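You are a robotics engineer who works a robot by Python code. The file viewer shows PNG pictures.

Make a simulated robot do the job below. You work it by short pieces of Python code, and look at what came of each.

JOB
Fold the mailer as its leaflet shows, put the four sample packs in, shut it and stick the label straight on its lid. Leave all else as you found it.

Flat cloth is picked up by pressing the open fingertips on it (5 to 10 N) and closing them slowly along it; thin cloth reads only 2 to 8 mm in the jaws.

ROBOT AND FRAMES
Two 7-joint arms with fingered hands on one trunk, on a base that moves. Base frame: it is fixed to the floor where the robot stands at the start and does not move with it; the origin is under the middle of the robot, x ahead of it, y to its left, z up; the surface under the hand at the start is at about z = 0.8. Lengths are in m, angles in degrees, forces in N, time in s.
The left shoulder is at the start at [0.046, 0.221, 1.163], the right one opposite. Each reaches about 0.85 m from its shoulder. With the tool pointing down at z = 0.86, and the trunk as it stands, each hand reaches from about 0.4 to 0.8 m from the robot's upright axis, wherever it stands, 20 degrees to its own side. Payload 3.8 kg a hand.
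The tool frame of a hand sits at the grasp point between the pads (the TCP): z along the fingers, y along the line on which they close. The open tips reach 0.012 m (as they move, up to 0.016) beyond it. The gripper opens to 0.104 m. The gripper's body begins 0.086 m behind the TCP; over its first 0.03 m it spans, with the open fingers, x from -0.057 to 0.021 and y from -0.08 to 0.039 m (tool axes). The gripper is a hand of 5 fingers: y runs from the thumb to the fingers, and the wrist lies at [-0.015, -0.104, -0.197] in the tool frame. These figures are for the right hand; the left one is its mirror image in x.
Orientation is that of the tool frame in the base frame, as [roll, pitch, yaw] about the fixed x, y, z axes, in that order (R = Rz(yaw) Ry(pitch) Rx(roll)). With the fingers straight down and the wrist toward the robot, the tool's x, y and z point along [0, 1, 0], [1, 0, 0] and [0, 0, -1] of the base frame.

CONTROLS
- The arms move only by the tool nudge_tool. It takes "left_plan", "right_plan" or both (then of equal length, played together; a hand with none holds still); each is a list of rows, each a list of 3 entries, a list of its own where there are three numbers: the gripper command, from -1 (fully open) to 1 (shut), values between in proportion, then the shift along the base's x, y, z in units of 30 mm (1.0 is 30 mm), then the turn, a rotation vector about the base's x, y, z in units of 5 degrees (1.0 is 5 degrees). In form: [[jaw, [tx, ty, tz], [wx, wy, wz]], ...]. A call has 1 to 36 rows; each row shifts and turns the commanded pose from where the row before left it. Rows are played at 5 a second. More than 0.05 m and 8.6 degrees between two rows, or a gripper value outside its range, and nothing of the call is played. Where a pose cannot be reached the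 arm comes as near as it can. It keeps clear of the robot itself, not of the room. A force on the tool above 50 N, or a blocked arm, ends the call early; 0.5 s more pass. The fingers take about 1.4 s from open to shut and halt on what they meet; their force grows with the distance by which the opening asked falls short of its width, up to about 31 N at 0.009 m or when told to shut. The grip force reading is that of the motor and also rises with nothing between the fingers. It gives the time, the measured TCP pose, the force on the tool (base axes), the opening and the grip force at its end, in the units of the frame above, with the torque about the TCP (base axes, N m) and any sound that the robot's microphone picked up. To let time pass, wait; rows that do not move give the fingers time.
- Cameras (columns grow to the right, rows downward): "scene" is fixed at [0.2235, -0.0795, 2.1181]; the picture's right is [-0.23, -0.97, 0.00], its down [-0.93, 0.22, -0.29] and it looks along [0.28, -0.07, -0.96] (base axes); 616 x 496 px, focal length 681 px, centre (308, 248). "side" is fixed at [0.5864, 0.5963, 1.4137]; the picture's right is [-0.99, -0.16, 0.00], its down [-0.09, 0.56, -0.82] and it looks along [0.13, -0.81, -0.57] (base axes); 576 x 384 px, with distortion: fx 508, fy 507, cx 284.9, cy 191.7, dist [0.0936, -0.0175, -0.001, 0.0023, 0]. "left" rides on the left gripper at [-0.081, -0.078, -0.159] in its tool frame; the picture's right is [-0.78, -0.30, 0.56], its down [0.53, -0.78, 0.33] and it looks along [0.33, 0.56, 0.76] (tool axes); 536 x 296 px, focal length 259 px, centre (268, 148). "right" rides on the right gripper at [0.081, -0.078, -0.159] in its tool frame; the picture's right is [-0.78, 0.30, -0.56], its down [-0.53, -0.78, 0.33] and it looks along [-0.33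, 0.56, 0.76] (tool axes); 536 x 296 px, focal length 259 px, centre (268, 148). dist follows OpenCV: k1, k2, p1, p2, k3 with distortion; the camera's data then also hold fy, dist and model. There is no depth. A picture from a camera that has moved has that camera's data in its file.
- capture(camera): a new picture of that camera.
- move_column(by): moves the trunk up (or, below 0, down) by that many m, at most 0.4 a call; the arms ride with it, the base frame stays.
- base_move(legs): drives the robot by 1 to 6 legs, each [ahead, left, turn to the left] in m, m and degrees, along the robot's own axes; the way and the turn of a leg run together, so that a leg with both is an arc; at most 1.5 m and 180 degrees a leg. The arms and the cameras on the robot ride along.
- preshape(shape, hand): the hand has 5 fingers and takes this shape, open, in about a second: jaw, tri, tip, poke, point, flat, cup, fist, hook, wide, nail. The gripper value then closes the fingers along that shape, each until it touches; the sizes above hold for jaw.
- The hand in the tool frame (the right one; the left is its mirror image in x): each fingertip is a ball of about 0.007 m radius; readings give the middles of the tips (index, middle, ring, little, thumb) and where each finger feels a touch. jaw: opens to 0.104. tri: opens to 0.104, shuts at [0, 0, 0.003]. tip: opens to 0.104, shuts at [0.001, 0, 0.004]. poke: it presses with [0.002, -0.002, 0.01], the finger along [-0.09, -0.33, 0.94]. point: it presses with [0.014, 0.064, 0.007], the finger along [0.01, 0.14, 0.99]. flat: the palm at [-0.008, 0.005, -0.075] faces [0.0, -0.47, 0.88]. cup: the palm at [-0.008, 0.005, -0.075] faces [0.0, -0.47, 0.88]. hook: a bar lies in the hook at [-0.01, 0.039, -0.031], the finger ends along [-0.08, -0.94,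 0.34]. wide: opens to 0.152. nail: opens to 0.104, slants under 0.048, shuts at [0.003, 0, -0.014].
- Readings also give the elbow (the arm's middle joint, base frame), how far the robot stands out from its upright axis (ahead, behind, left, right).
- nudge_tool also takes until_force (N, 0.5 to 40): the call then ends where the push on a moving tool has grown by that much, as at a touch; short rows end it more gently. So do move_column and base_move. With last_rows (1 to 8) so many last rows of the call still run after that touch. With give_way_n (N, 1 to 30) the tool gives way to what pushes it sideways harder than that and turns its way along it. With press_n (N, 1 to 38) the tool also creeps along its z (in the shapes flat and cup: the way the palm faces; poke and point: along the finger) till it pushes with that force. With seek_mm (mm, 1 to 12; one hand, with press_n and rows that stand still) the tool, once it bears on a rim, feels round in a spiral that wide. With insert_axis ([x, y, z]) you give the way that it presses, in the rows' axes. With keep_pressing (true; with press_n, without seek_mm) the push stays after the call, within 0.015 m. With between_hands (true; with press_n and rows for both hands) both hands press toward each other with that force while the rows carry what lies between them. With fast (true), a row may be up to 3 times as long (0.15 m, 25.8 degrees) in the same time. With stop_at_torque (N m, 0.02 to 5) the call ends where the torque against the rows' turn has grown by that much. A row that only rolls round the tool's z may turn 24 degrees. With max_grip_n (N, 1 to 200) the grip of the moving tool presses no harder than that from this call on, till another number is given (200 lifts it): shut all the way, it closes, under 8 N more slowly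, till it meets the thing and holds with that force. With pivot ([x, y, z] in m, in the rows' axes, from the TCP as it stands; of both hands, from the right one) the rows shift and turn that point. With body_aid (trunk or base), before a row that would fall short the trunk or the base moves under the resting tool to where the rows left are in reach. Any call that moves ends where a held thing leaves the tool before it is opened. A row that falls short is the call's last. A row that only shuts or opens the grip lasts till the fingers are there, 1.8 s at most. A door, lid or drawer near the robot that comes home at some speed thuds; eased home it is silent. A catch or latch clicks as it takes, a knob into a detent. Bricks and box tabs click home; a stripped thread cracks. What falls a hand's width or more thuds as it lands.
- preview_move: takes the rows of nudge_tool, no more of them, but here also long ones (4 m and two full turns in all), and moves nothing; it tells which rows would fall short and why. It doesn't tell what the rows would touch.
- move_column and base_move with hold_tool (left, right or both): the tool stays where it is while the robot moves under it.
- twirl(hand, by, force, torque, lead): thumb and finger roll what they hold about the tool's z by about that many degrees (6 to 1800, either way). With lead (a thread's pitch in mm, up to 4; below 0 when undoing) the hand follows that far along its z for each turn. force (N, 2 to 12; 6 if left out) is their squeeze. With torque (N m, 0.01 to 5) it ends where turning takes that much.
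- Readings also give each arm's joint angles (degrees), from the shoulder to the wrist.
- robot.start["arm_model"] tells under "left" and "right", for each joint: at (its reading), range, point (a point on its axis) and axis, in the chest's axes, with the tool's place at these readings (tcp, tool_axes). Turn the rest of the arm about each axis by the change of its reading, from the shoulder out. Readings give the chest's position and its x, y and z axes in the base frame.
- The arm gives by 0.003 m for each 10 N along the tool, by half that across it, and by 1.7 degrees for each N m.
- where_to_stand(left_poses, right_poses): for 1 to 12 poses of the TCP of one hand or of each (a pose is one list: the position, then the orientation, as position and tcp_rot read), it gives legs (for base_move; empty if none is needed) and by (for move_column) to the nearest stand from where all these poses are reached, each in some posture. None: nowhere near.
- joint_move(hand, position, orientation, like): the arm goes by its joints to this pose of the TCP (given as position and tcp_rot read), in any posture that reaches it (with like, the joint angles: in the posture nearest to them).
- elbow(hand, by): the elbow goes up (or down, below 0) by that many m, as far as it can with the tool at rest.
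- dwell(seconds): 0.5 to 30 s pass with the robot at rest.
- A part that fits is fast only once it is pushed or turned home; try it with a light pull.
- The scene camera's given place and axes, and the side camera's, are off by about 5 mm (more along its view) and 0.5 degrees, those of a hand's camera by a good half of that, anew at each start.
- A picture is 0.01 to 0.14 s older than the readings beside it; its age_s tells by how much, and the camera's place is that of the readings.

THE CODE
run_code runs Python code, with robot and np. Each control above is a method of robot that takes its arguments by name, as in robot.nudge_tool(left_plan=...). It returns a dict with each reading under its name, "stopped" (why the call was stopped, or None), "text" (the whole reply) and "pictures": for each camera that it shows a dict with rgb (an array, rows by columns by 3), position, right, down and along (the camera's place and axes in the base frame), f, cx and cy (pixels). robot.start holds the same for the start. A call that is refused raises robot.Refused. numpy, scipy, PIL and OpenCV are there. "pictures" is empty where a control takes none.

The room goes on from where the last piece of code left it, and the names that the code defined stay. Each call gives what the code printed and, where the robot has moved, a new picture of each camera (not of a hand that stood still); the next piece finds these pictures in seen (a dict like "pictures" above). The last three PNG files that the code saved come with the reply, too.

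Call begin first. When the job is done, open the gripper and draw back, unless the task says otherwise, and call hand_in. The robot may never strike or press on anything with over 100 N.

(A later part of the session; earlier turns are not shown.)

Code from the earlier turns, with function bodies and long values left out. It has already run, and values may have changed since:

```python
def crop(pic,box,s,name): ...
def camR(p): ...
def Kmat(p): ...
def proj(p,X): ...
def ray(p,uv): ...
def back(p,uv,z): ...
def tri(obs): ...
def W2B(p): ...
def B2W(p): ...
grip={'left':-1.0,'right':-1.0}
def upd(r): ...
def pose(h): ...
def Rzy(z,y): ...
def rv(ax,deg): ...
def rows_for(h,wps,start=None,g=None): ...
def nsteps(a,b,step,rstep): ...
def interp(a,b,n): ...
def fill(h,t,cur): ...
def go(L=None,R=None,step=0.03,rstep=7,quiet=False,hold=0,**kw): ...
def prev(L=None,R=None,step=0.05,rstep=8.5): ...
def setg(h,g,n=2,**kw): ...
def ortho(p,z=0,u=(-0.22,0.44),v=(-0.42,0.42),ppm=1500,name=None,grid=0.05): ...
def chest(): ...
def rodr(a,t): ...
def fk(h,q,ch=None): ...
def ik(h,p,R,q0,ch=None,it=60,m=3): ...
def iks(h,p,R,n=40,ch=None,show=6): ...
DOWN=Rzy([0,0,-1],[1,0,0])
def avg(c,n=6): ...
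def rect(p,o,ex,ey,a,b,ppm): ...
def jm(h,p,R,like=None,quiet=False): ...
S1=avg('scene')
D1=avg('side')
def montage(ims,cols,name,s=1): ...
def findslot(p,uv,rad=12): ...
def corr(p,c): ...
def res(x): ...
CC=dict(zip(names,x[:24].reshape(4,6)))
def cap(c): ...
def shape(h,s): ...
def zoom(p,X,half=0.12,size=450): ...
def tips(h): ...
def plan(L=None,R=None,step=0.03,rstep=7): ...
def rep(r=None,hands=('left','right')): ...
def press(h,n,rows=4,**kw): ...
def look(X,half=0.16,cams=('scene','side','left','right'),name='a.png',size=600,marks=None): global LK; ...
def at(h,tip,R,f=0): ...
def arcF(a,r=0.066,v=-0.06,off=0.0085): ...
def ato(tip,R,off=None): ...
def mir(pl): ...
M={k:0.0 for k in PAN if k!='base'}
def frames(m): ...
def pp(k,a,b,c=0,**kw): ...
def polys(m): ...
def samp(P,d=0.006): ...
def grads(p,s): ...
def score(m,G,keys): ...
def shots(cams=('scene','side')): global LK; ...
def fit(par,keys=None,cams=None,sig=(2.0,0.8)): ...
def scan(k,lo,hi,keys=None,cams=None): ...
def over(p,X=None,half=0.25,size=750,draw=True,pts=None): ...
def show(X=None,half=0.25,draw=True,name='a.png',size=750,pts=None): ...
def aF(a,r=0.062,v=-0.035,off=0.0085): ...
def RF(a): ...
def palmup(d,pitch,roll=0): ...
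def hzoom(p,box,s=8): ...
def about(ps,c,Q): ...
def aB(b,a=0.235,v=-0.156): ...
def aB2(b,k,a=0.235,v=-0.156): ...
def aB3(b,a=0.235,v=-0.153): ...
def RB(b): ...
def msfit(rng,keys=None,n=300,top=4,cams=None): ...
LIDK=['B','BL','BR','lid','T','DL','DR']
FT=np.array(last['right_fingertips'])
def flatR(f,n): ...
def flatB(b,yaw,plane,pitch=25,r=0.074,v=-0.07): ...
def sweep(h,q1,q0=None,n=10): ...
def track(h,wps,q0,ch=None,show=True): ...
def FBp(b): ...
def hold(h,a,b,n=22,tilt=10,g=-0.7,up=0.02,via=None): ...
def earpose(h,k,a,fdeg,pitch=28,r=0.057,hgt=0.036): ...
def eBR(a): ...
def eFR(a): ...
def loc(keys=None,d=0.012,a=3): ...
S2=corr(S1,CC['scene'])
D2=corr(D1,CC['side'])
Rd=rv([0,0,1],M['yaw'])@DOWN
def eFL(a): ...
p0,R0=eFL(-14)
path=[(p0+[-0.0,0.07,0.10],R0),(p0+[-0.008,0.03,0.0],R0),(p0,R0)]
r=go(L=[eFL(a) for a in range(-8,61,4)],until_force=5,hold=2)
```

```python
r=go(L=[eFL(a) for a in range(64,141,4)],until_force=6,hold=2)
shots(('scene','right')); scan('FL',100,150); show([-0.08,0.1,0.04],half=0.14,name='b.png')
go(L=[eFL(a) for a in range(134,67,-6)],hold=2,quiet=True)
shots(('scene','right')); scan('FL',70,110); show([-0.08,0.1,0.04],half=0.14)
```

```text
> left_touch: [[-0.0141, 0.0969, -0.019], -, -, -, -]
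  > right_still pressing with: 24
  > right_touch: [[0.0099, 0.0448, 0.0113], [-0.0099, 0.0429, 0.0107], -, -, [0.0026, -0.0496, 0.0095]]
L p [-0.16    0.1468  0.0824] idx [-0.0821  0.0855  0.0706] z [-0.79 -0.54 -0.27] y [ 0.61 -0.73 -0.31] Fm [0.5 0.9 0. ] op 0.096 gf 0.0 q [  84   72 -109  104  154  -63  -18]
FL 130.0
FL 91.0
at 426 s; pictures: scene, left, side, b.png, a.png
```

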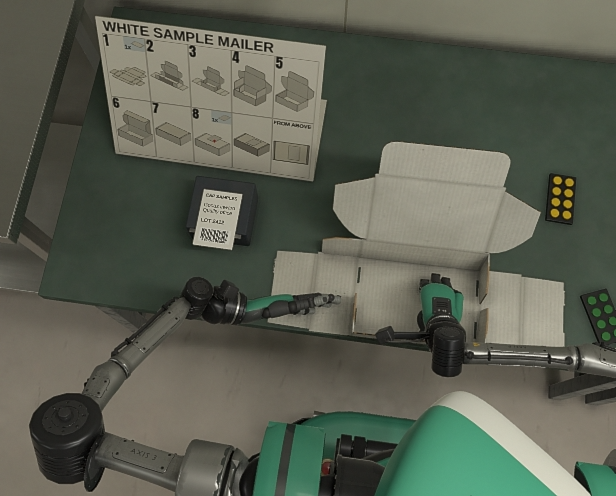

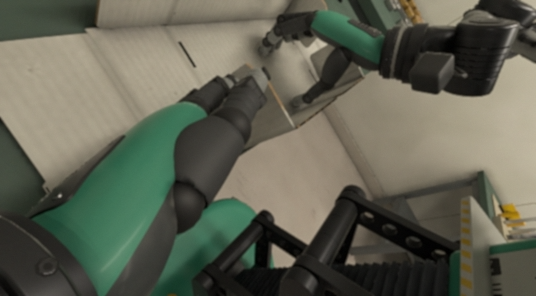

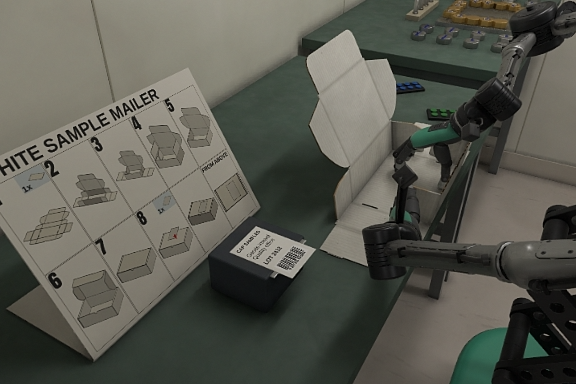

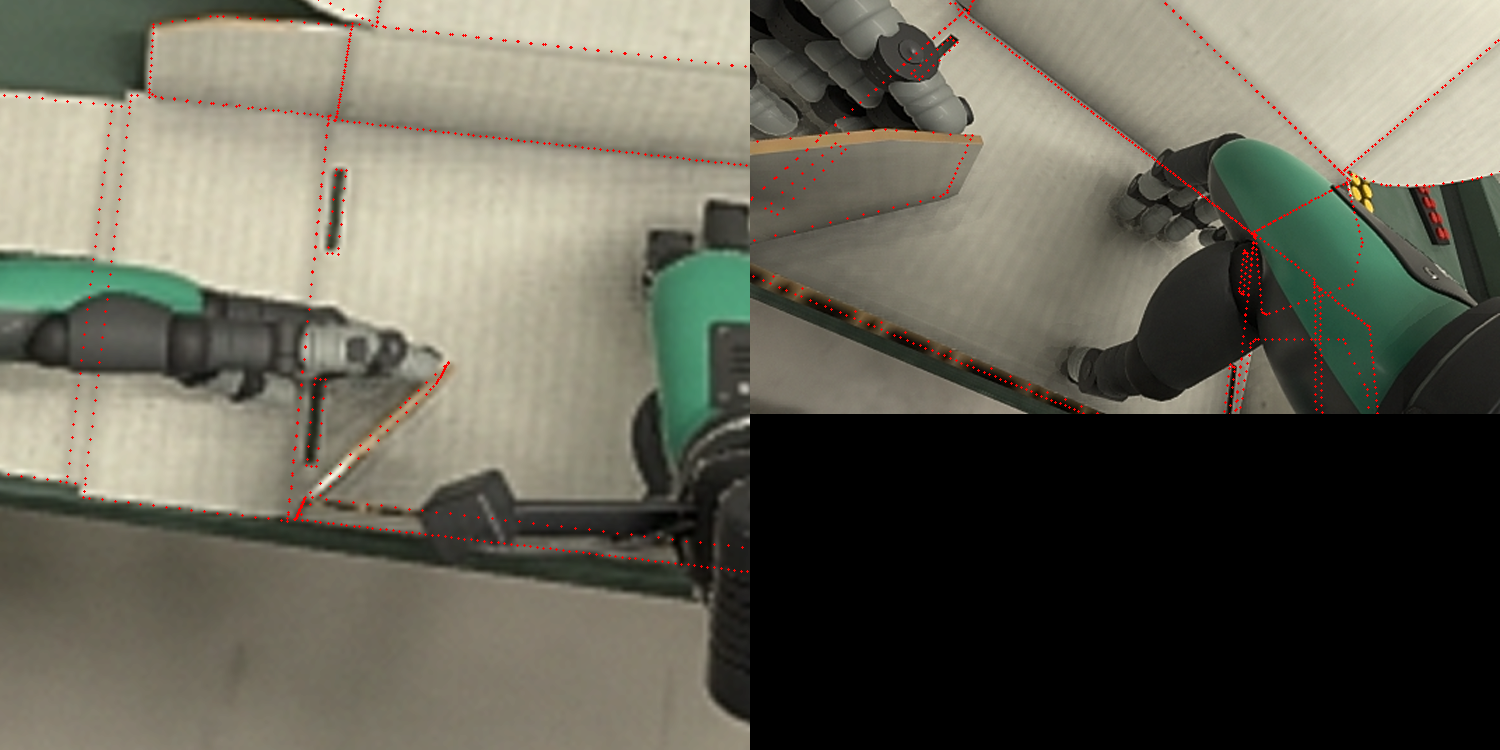

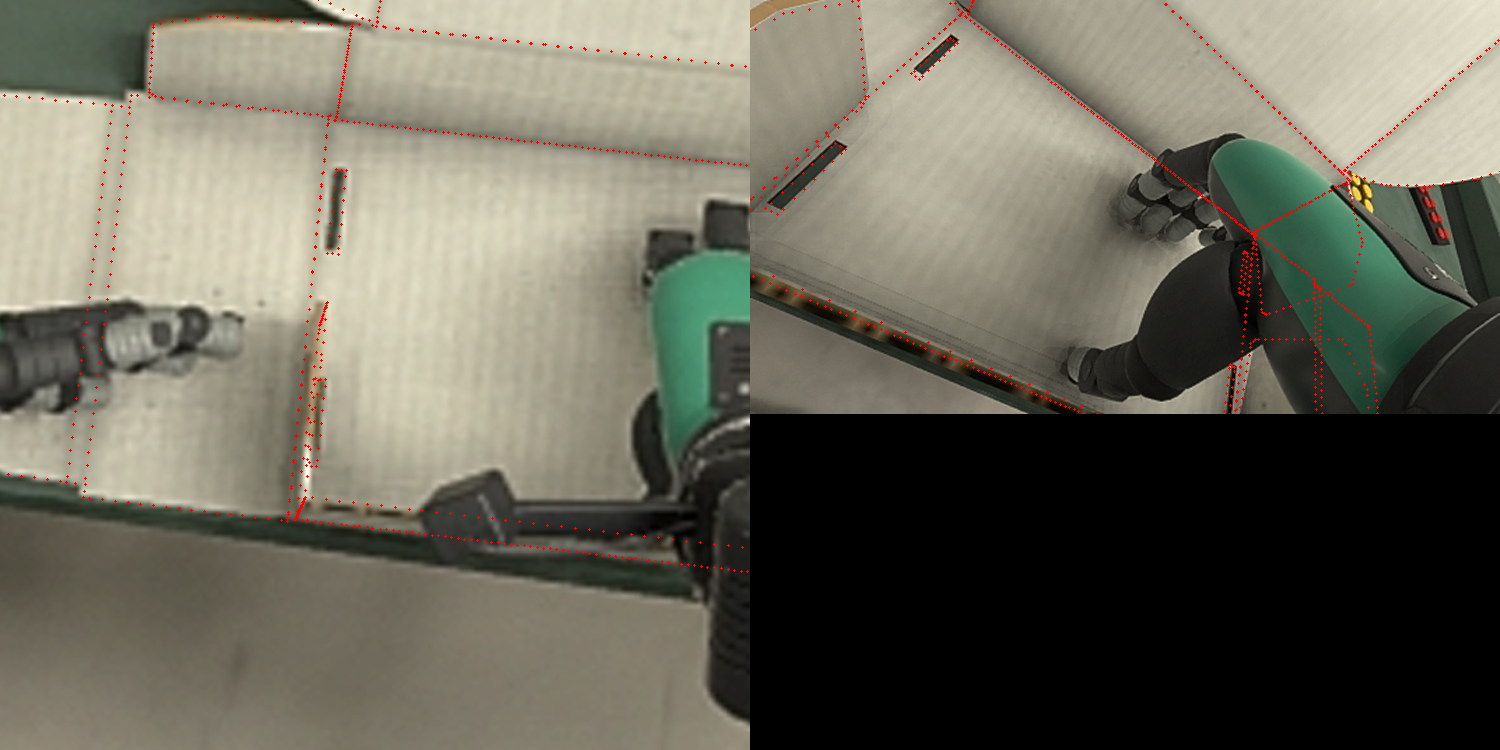

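```python
for i in range(2): r=go(R=[-0.064,-0.014,0.024],step=0.005,quiet=True)
go(R=[-0.0345,-0.012,0.02],step=0.008,quiet=True)
r=robot.nudge_tool(right_plan=plan(R=pose('right')[0]+[0,0,-0.012],step=0.003)['right'],until_force=4); upd(r); press('right',24,rows=6)
shots(('scene','side','right')); loc(); fit(['B','lid'],LIDK)
def eBL(a): return earpose('left','BL',a,-np.interp(a,[0,90,140],[90,80,65]),pitch=np.interp(a,[0,90],[38,30]),hgt=0.03)
p0,R0=eBL(-10); print(p0+FT*[-1,1,1]@R0.T)
path=[(pose('left')[0]+[0,0.03,0.07],None),(p0+[-0.08,0.05,0.06],R0),(p0+[0.005,0.045,0.05],R0),(p0+[0.004,0.015,0.012],R0),(p0,R0)]
prev(L=path+[eBL(a) for a in range(0,141,10)])
go(L=path[:3],step=0.02); print(tips('left'))
```

```text
> right_still pressing with: 24
  > right_touch: [-, [-0.0102, 0.0426, 0.0122], -, -, [0.0043, -0.0521, 0.0101]]
R p [-0.0347 -0.0101  0.0131] idx [ 0.009  -0.0038  0.0096] z [ 0.01  0.01 -1.  ] y [1.   0.01 0.01] Fm [ 0.8 -2.  19.6] op 0.0726 gf 0.0 q [ 74  30 -94 117  27 -85  92]
[(np.float64(306.6), {'u': -0.0485, 'v': 0.0022, 'yaw': 1.1}), (np.float64(306.6), {'u': -0.0485, 'v': 0.0022, 'yaw': 1.1}), (np.float64(306.6), {'u': -0.0486, 'v': 0.0022, 'yaw': 1.1})]
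{'B': 79.5, 'lid': -19.1}
[[0.0611 0.1733 0.0534]
 [0.0542 0.1797 0.029 ]
 [0.0516 0.2003 0.0175]
 [0.0407 0.2318 0.0173]
 [0.051  0.1915 0.1045]]
every row is in reach
left fingertips at the last pose, as now bent (base frame): [[0.537, -0.278, 0.868], [0.539, -0.276, 0.842], [0.536, -0.257, 0.828], [0.524, -0.227, 0.821], [0.525, -0.255, 0.914]]
  > right_still pressing with: 24
  > right_touch: [-, [-0.0103, 0.0442, 0.011], -, -, [0.004, -0.0501, 0.0112]]
L p [-0.0177  0.2702  0.1301] idx [0.0662 0.222  0.1059] z [-0.73 -0.54 -0.41] y [ 0.68 -0.57 -0.46] F [ 0.4 -0.7 -0.8] op 0.096 gf 0.1 q [ 87  62 -95  69 143 -86  -7]
[[0.0662 0.222  0.1059]
 [0.0685 0.2258 0.0809]
 [0.0663 0.2478 0.0693]
 [0.0565 0.2793 0.0676]
 [0.0559 0.2389 0.1551]]
at 435 s; pictures: scene, right, left, side
```

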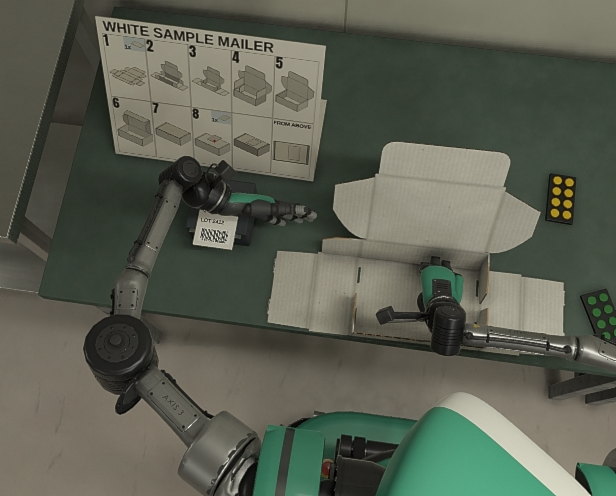

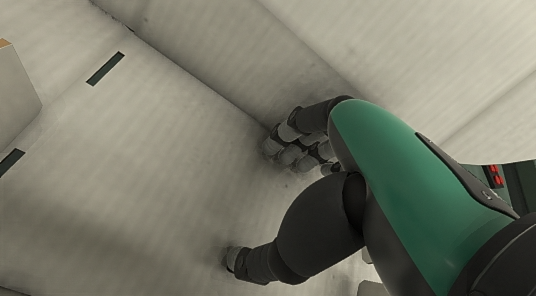

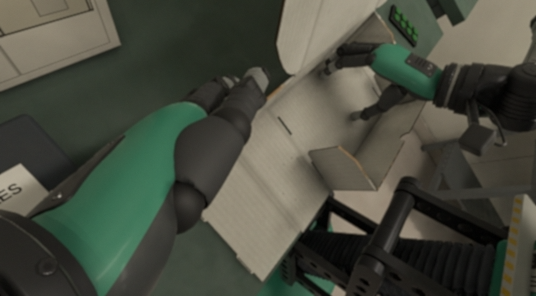

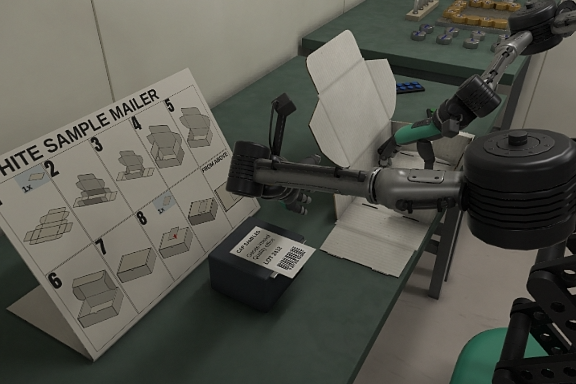

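```python
go(L=path[3:],step=0.012,until_force=4,quiet=True)
M['B']=82.0
r=go(L=[eBL(a) for a in range(-4,61,4)],until_force=5,hold=2)
if not r['stopped']:
    r=go(L=[eBL(a) for a in range(64,135,4)],until_force=6,hold=2)
    shots(('scene','right')); scan('BL',100,150); show([-0.02,0.1,0.04],half=0.14,name='b.png')
    go(L=[eBL(a) for a in range(126,67,-6)],hold=2,quiet=True)
shots(('scene','right')); scan('BL',70,110); show([-0.02,0.1,0.04],half=0.14)
```

```text
> left_touch: [[-0.015, 0.0947, -0.0182], -, -, -, -]
  > right_still pressing with: 24
  > right_touch: [-, [-0.01, 0.0439, 0.0122], -, -, [0.004, -0.0493, 0.0114]]
L p [-0.0932  0.2031  0.0837] idx [-0.0043  0.1616  0.064 ] z [-0.66 -0.66 -0.36] y [ 0.75 -0.53 -0.41] Fm [ 1.7  0.5 -0. ] op 0.0 gf 0.0 q [ 78  76 -97  97 146 -63  -6]
  > left_touch: [-, [0.0063, 0.1141, -0.0184], -, -, -]
  > right_still pressing with: 24
  > right_touch: [-, [-0.0098, 0.0441, 0.0122], -, -, [0.0035, -0.0504, 0.011]]
L p [-0.1067  0.1106  0.0822] idx [-0.0139  0.0934  0.0654] z [-0.45 -0.83 -0.33] y [ 0.87 -0.33 -0.36] Fm [-0.4  1.4 -0.1] op 0.0 gf 0.1 q [ 72  80 -97 117 146 -33   3]
BL 135.0
BL 93.0
at 451 s; pictures: scene, left, side, b.png, a.png
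```

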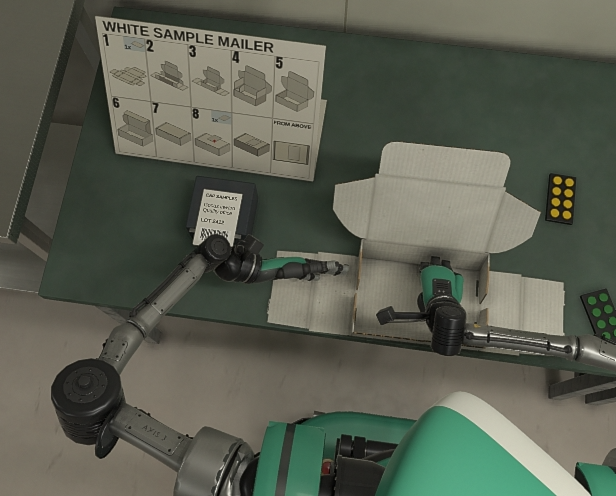

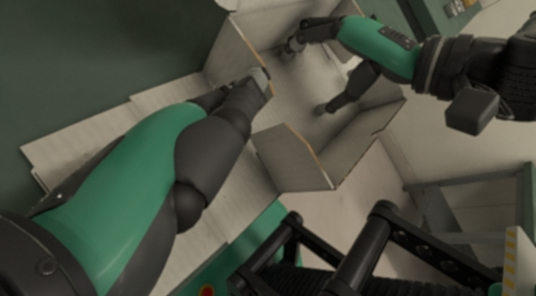

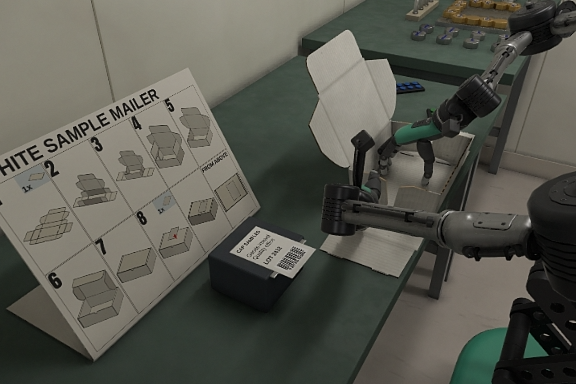

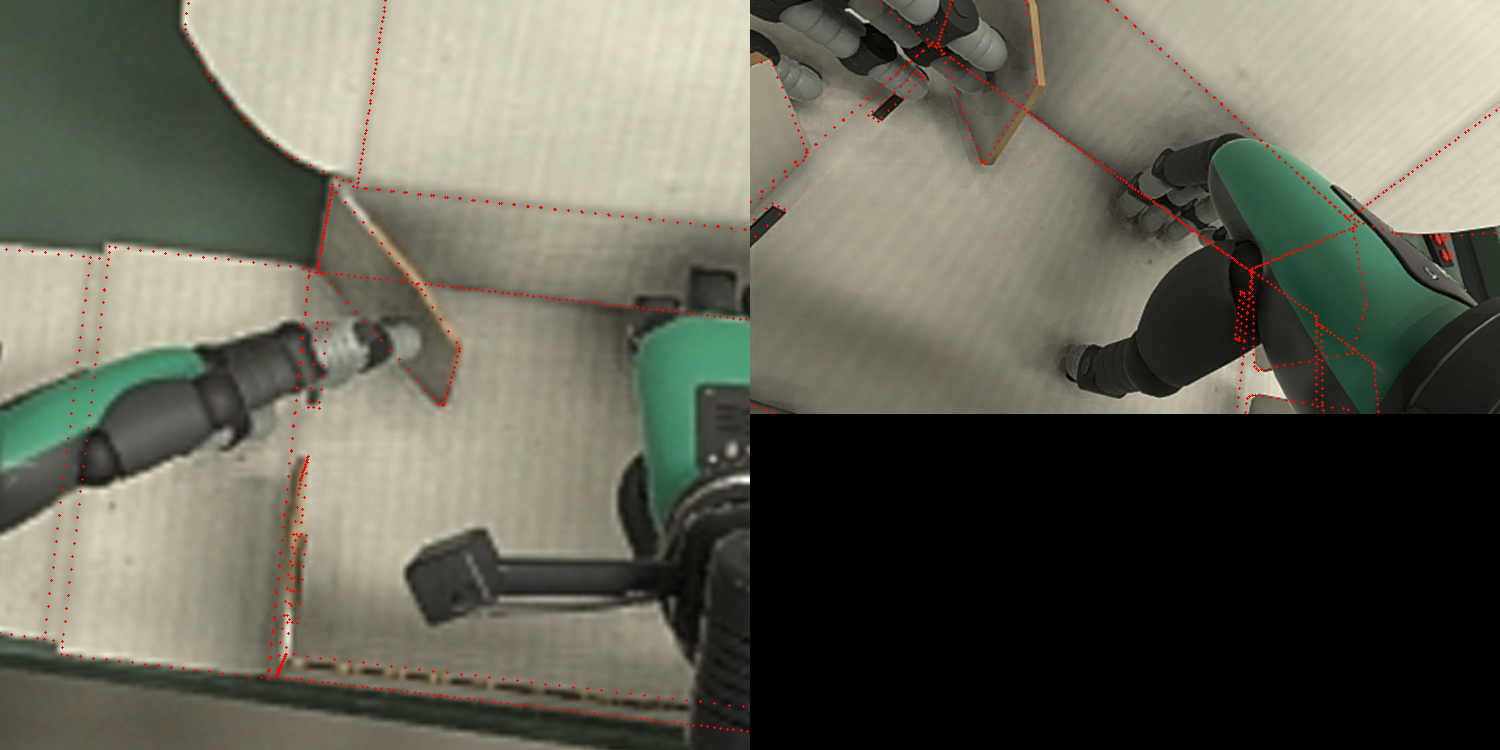

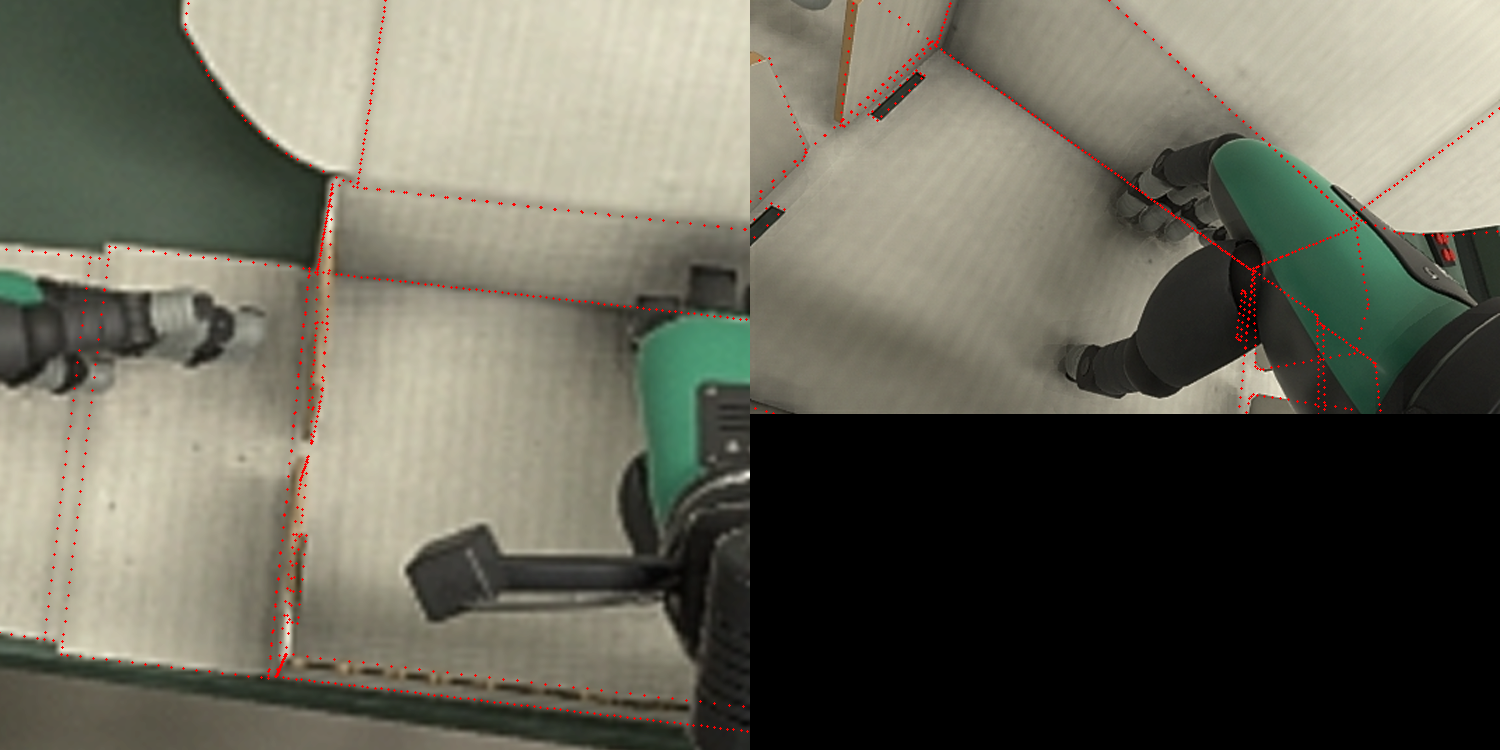

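```python
M['BL']=91
for i in range(2): r=go(R=[-0.042,-0.012,0.024],step=0.005,quiet=True)
go(R=[-0.05,-0.012,0.02],step=0.008,quiet=True)
r=robot.nudge_tool(right_plan=plan(R=pose('right')[0]+[0,0,-0.012],step=0.003)['right'],until_force=4); upd(r); press('right',20,rows=5)
FTL=FT*[-1,1,1]
Rb=rv([0,0,1],-8)@flatR([0,-np.cos(np.radians(33)),-np.sin(np.radians(33))],[-1,0,0])
def fl(tip,R): return (np.array(tip,float)-R@FTL[1],R)
path=[fl([-0.01,0.2,0.075],Rb),fl([0.07,0.2,0.075],Rb),fl([0.075,0.16,0.045],Rb),fl([0.075,0.085,0.04],Rb)]
prev(L=path); go(L=path,step=0.015,until_force=4); print(tips('left'))
go(L=fl([0.03,0.085,0.04],Rb),step=0.002,until_force=4,hold=2)
shots(('scene','side','right')); msfit(dict(B=(80,95),lid=(-25,-8)),LIDK)
go(L=fl([0.075,0.085,0.04],Rb),step=0.006,hold=3,quiet=True)
shots(('scene','side','right')); msfit(dict(B=(80,95),lid=(-25,-8)),LIDK); show([-0.04,0,0.06],half=0.2)
```

```text
> right_still pressing with: 20
  > right_touch: [-, [-0.0095, 0.0432, 0.0112], -, -, [0.0037, -0.0497, 0.0106]]
R p [-0.049  -0.01    0.0137] idx [-0.0054 -0.0034  0.01  ] z [ 0.01  0.01 -1.  ] y [1.   0.02 0.01] Fm [ 1.  -0.2 16.5] op 0.0717 gf 0.1 q [ 72  30 -94 119  25 -87  92]
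every row is in reach
left fingertips at the last pose, as now bent (base frame): [[0.609, -0.318, 0.865], [0.611, -0.315, 0.84], [0.623, -0.299, 0.827], [0.631, -0.267, 0.823], [0.614, -0.294, 0.914]]
  > right_still pressing with: 20
  > right_touch: [-, [-0.0099, 0.0436, 0.0122], -, -, [0.0043, -0.0495, 0.0114]]
L p [0.0079 0.1433 0.0867] idx [0.0813 0.0786 0.0665] z [-0.82 -0.45 -0.36] y [ 0.57 -0.71 -0.4 ] F [-0.5  1.  -0.6] op 0.0961 gf 0.1 q [ 79  43 -90  60 143 -83  -9]
[[0.0813 0.0786 0.0665]
 [0.0813 0.0831 0.0408]
 [0.0864 0.1027 0.0281]
 [0.0804 0.1353 0.0243]
 [0.0752 0.1022 0.1144]]
STOPPED: stopped in row 24 (left hand): the force on the tool changed by as much as was asked; the commanded pose now lies on the row's line, as far along as the tool got
  > left_touch: [-, -, -, -, [-0.0338, 0.0344, -0.0506]]
  > right_still pressing with: 20
  > right_touch: [-, [-0.0102, 0.0436, 0.0118], -, -, [0.0038, -0.0498, 0.0107]]
L p [-0.0344  0.1448  0.0852] idx [0.0393 0.0804 0.0648] z [-0.81 -0.46 -0.36] y [ 0.58 -0.71 -0.41] F [2.  0.  0.3] op 0.0961 gf 0.0 q [ 77  52 -89  76 141 -78  -6]
[(np.float64(207.1), {'B': 93.6, 'lid': -6.2}), (np.float64(207.1), {'B': 93.6, 'lid': -6.2}), (np.float64(207.1), {'B': 93.6, 'lid': -6.2})]
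[(np.float64(288.3), {'B': 91.0, 'lid': -4.8}), (np.float64(288.3), {'B': 91.0, 'lid': -4.8}), (np.float64(288.3), {'B': 91.0, 'lid': -4.8})]
at 476 s; pictures: scene, right, left, side, a.png
```

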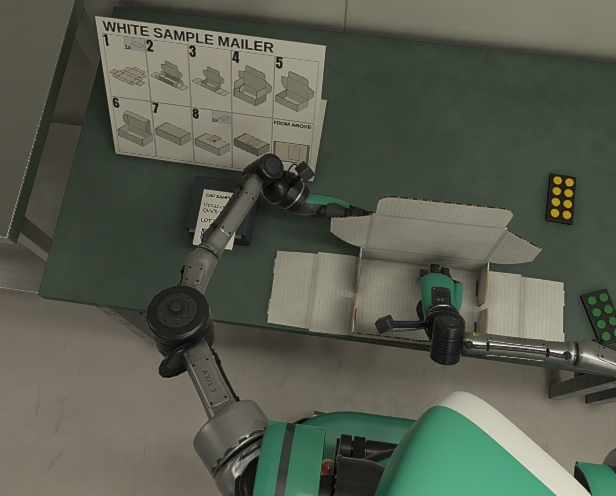

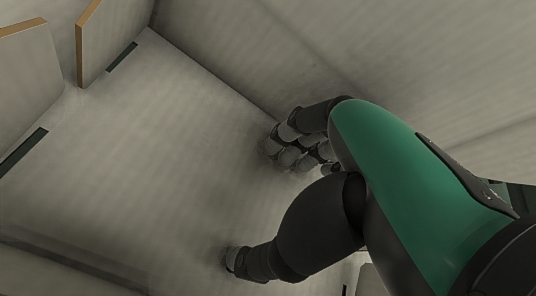

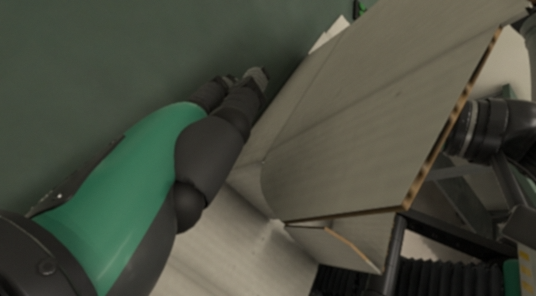

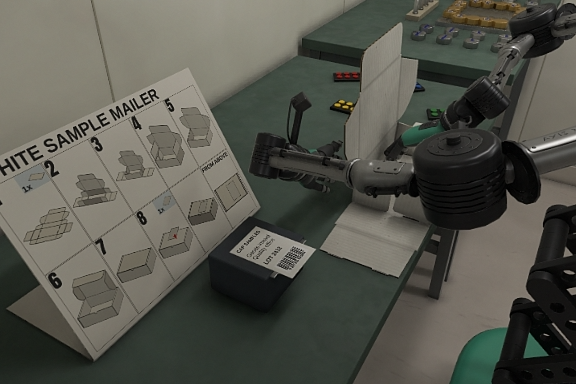

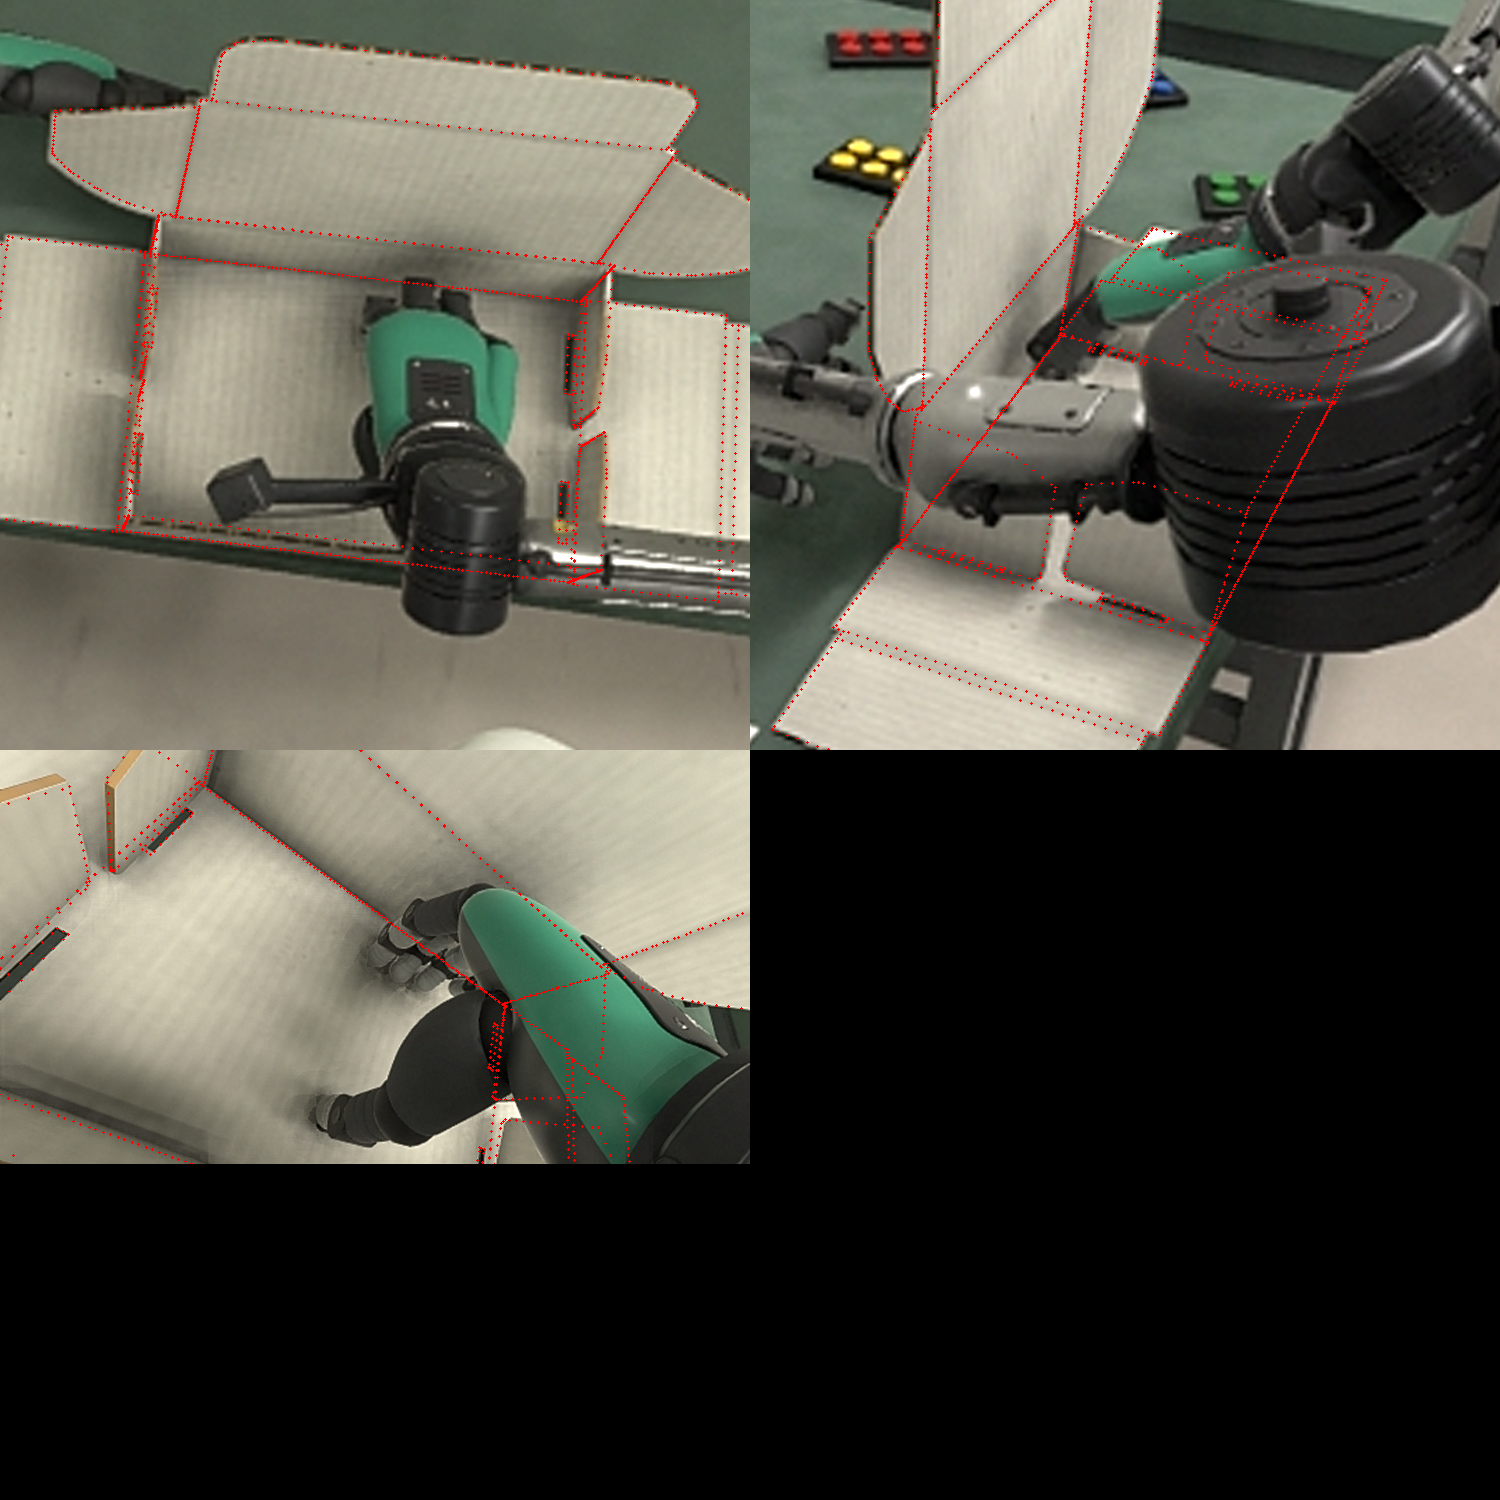

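```python
go(L=[fl([0.075,0.17,0.05],Rb),fl([0.07,0.22,0.10],Rb),fl([-0.05,0.24,0.12],Rb)],step=0.02,quiet=True)
Rf=flatR([np.cos(np.radians(-62))*0.94,np.sin(np.radians(-62))*0.94,-0.34],[-1,0,0])
path=[fl([-0.16,0.2,0.11],Rf),fl([-0.165,0.1,0.05],Rf)]
prev(L=path); go(L=path,step=0.02)
go(L=fl([-0.128,0.1,0.05],Rf),step=0.002,until_force=3,hold=2); print(tips('left'))
go(L=fl([-0.17,0.1,0.05],Rf),step=0.01,hold=2,quiet=True)
shots(('scene','side','right','left')); loc(); M['F']=90; fit(['F'],['F','FL','FR'],sig=(1,0.8)); show([-0.06,0,0.05],half=0.2)
```

```text
every row is in reach
left fingertips at the last pose, as now bent (base frame): [[0.392, -0.209, 0.877], [0.395, -0.211, 0.852], [0.4, -0.194, 0.835], [0.391, -0.165, 0.821], [0.375, -0.178, 0.917]]
  > right_still pressing with: 20
  > right_touch: [-, [-0.0101, 0.0426, 0.0119], -, -, [0.0035, -0.0487, 0.0117]]
L p [-0.265   0.1194  0.071 ] idx [-0.167   0.1008  0.0771] z [-0.38 -0.86 -0.35] y [ 0.93 -0.35 -0.14] F [-0.2 -0.4 -0.8] op 0.0961 gf 0.1 q [  85  106 -132  137  159  -29  -43]
STOPPED: stopped in row 14 (left hand): the force on the tool changed by as much as was asked; the commanded pose now lies on the row's line, as far along as the tool got
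  > left_touch: [-, [0.0142, 0.109, -0.0248], -, -, -]
  > right_still pressing with: 20
  > right_touch: [-, [-0.0111, 0.0433, 0.0119], -, -, [0.0033, -0.0484, 0.0108]]
L p [-0.2397  0.1188  0.0702] idx [-0.1416  0.1009  0.0762] z [-0.37 -0.86 -0.35] y [ 0.93 -0.35 -0.14] F [-4.8  0.1 -0.8] op 0.0961 gf 0.1 q [  87  101 -132  135  162  -28  -42]
[[-0.1416  0.1009  0.0762]
 [-0.1344  0.1041  0.0528]
 [-0.1399  0.1187  0.0342]
 [-0.1596  0.1435  0.0204]
 [-0.1693  0.1245  0.1149]]
[(np.float64(389.2), {'u': -0.0479, 'v': 0.0023, 'yaw': 0.6}), (np.float64(389.1), {'u': -0.048, 'v': 0.0023, 'yaw': 0.6}), (np.float64(381.8), {'u': -0.0482, 'v': 0.0059, 'yaw': 0.6})]
{'F': 92.7}
at 488 s; pictures: scene, left, side, a.png
```

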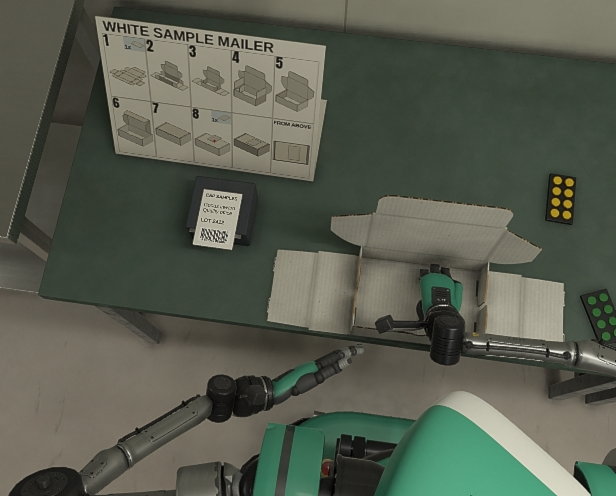

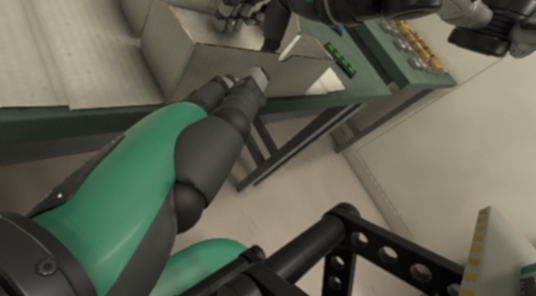

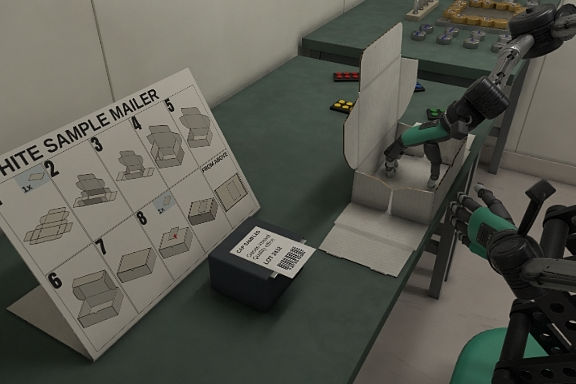

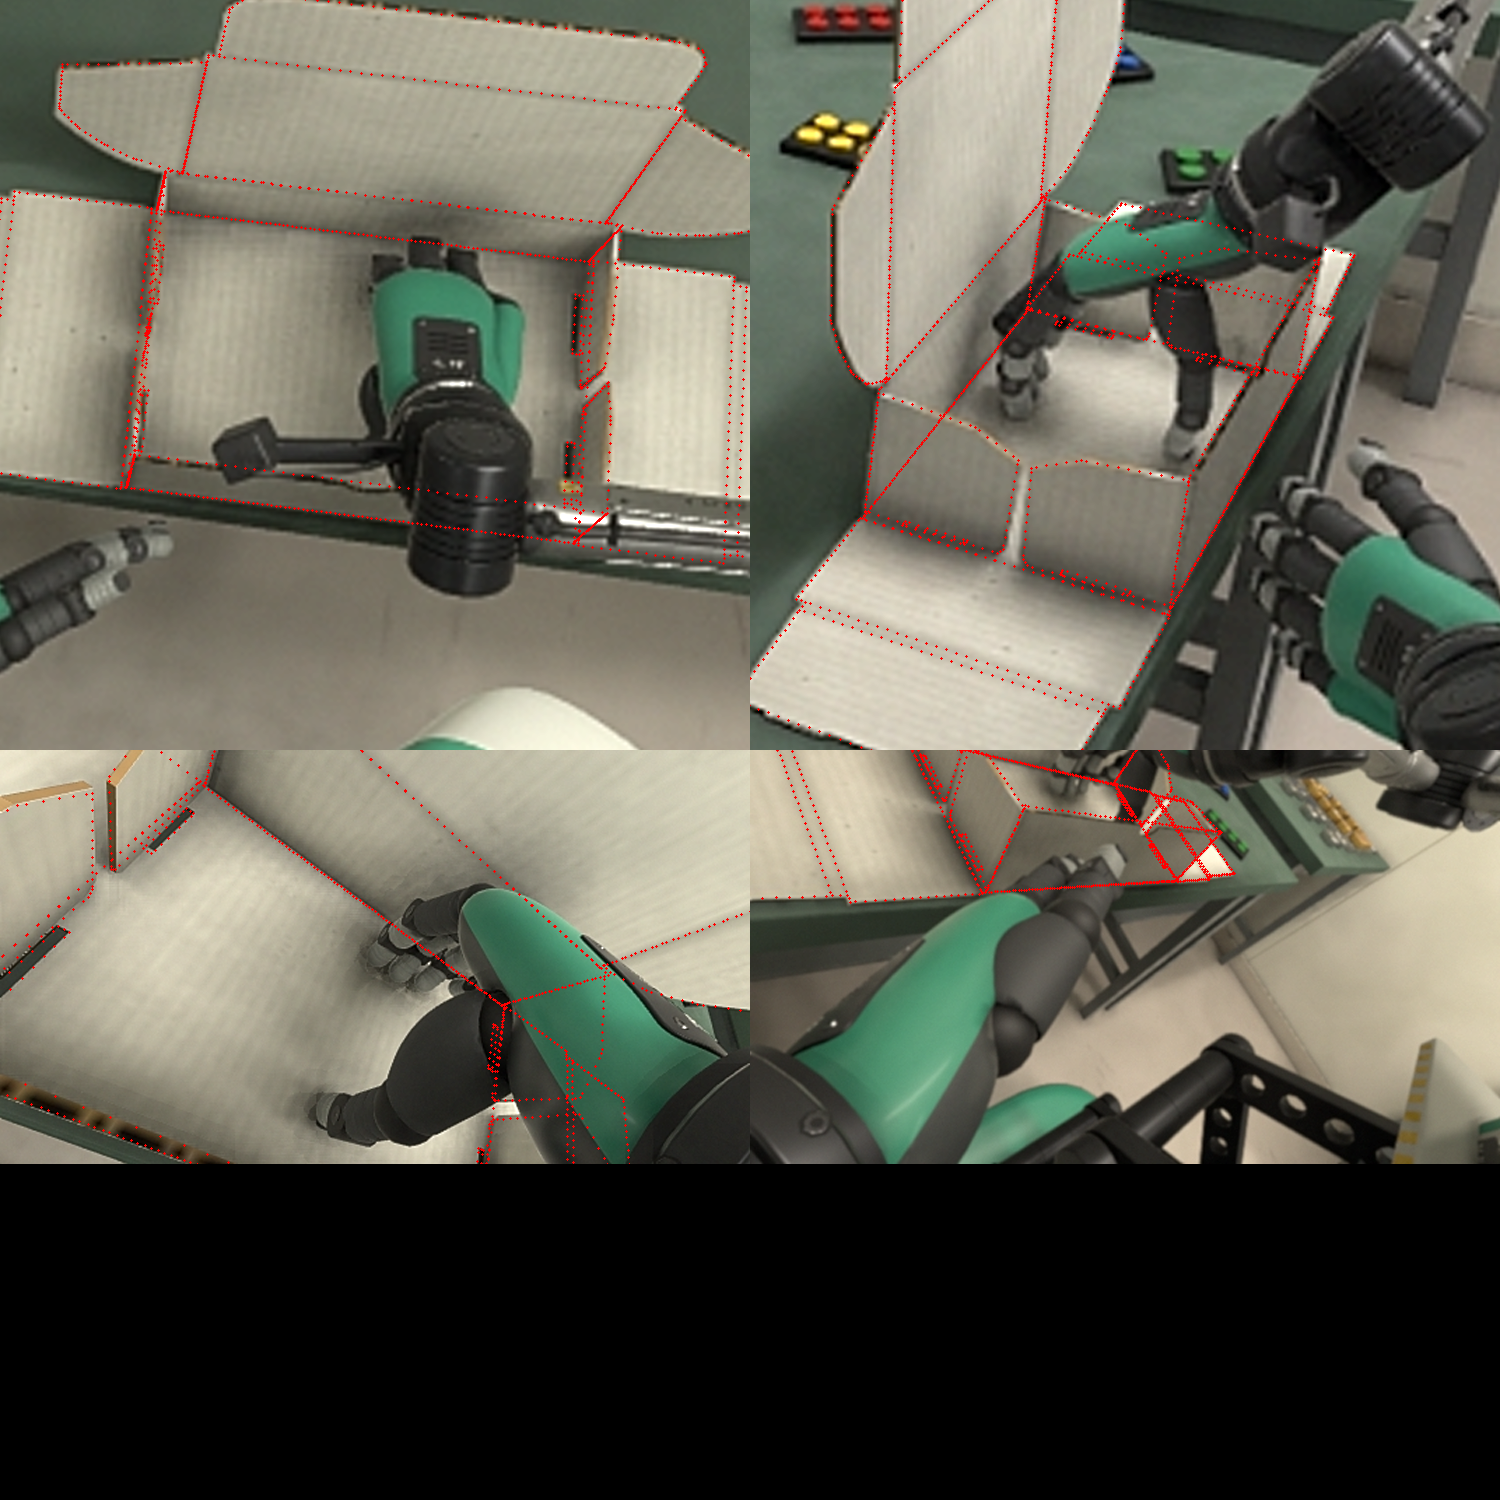

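```python
go(L=(pose('left')[0]+[0.0,0.14,0.05],None),quiet=True)
shape('left','point')
for i in range(2): r=go(R=[-0.05,-0.005,0.026],step=0.005,quiet=True)
go(R=[[-0.05,-0.0,0.17]],quiet=True)
go(R=[-0.012,0.0,0.17],step=0.005,hold=2,quiet=True); go(R=[-0.05,0.0,0.17],quiet=True,hold=2)
shots(); loc(); msfit(dict(B=(78,93),lid=(-20,0)),LIDK); show([-0.04,0,0.08],half=0.25)
```

```text
[(np.float64(274.4), {'u': -0.0475, 'v': 0.0022, 'yaw': 0.6}), (np.float64(274.4), {'u': -0.0475, 'v': 0.0022, 'yaw': 0.6}), (np.float64(274.4), {'u': -0.0475, 'v': 0.0021, 'yaw': 0.6})]
[(np.float64(247.1), {'B': 86.4, 'lid': -6.1}), (np.float64(247.1), {'B': 86.4, 'lid': -6.1}), (np.float64(247.1), {'B': 86.4, 'lid': -6.1})]
at 497 s; pictures: scene, right, left, side, a.png
```

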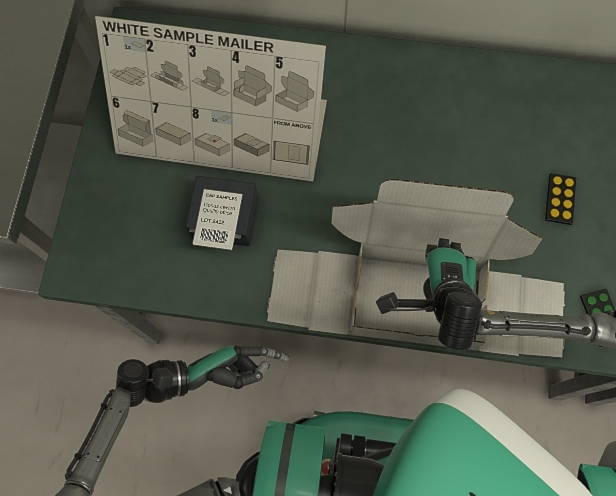

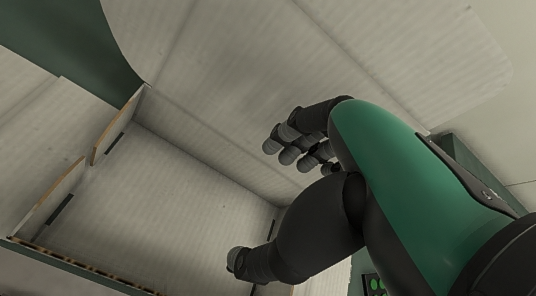

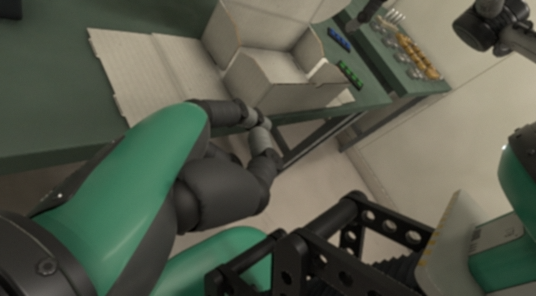

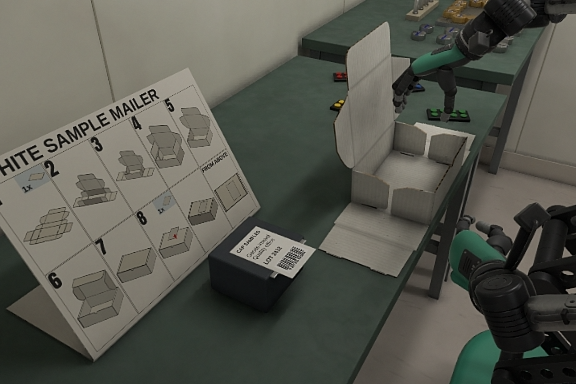

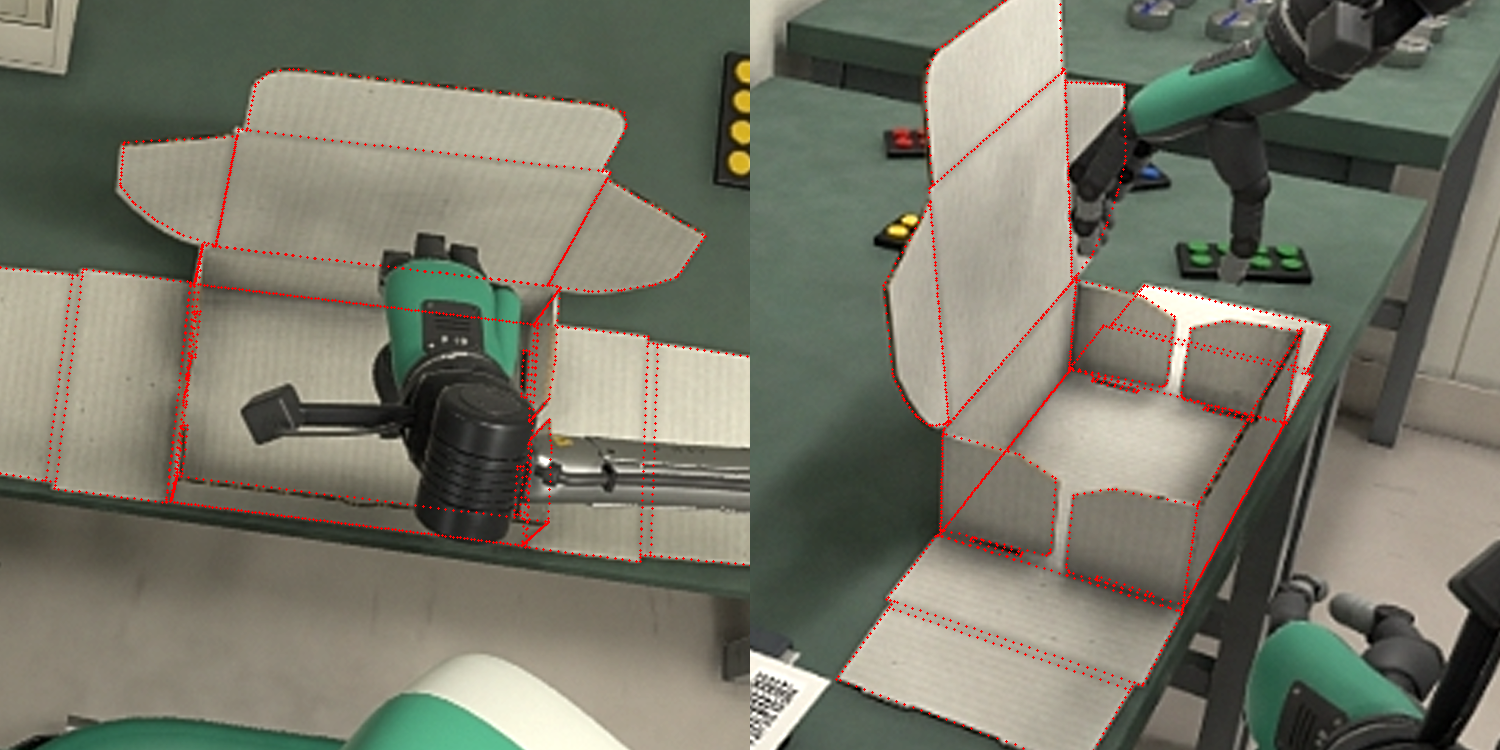

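```python
go(R=[-0.004,0.0,0.17],step=0.005,hold=2,quiet=True); go(R=[-0.05,0.0,0.17],quiet=True)
Rp=rv([0,1,0],10)@Rzy([0,0,-1],[0.0,1,0]); grip['right']=-0.6
go(R=[([-0.07,0.0,0.15],Rp),([-0.085,0.0,0.09],Rp),([-0.088,0.0,0.021],Rp)],quiet=True); print(tips('right'))
go(R=[-0.146,0.0,0.021],step=0.005,hold=2)
M['u']=-0.08; shots(); loc(); msfit(dict(B=(78,93),lid=(-20,0)),LIDK); show([-0.07,0,0.06],half=0.3)
```

```text
[[-0.0959  0.0466  0.0167]
 [-0.0799  0.0471  0.0139]
 [-0.0624  0.0474  0.0146]
 [-0.0449  0.0484  0.0268]
 [-0.0898 -0.0497  0.0166]]
R p [-0.1447 -0.0005  0.0216] idx [-0.1505  0.0474  0.0186] z [-0.17 -0.   -0.98] y [-0.01  1.   -0.  ] Fm [ 0.4 -0.1  0. ] op 0.0815 gf 0.0 q [ 62  42 -78 118  83 -58 -20]
[(np.float64(246.0), {'u': -0.0766, 'v': 0.0056, 'yaw': 3.1}), (np.float64(246.0), {'u': -0.0767, 'v': 0.0057, 'yaw': 3.1}), (np.float64(246.0), {'u': -0.0767, 'v': 0.0057, 'yaw': 3.1})]
[(np.float64(256.7), {'B': 83.9, 'lid': -6.2}), (np.float64(256.7), {'B': 83.9, 'lid': -6.2}), (np.float64(256.7), {'B': 83.9, 'lid': -6.2})]
at 507 s; pictures: scene, right, side, a.png
```

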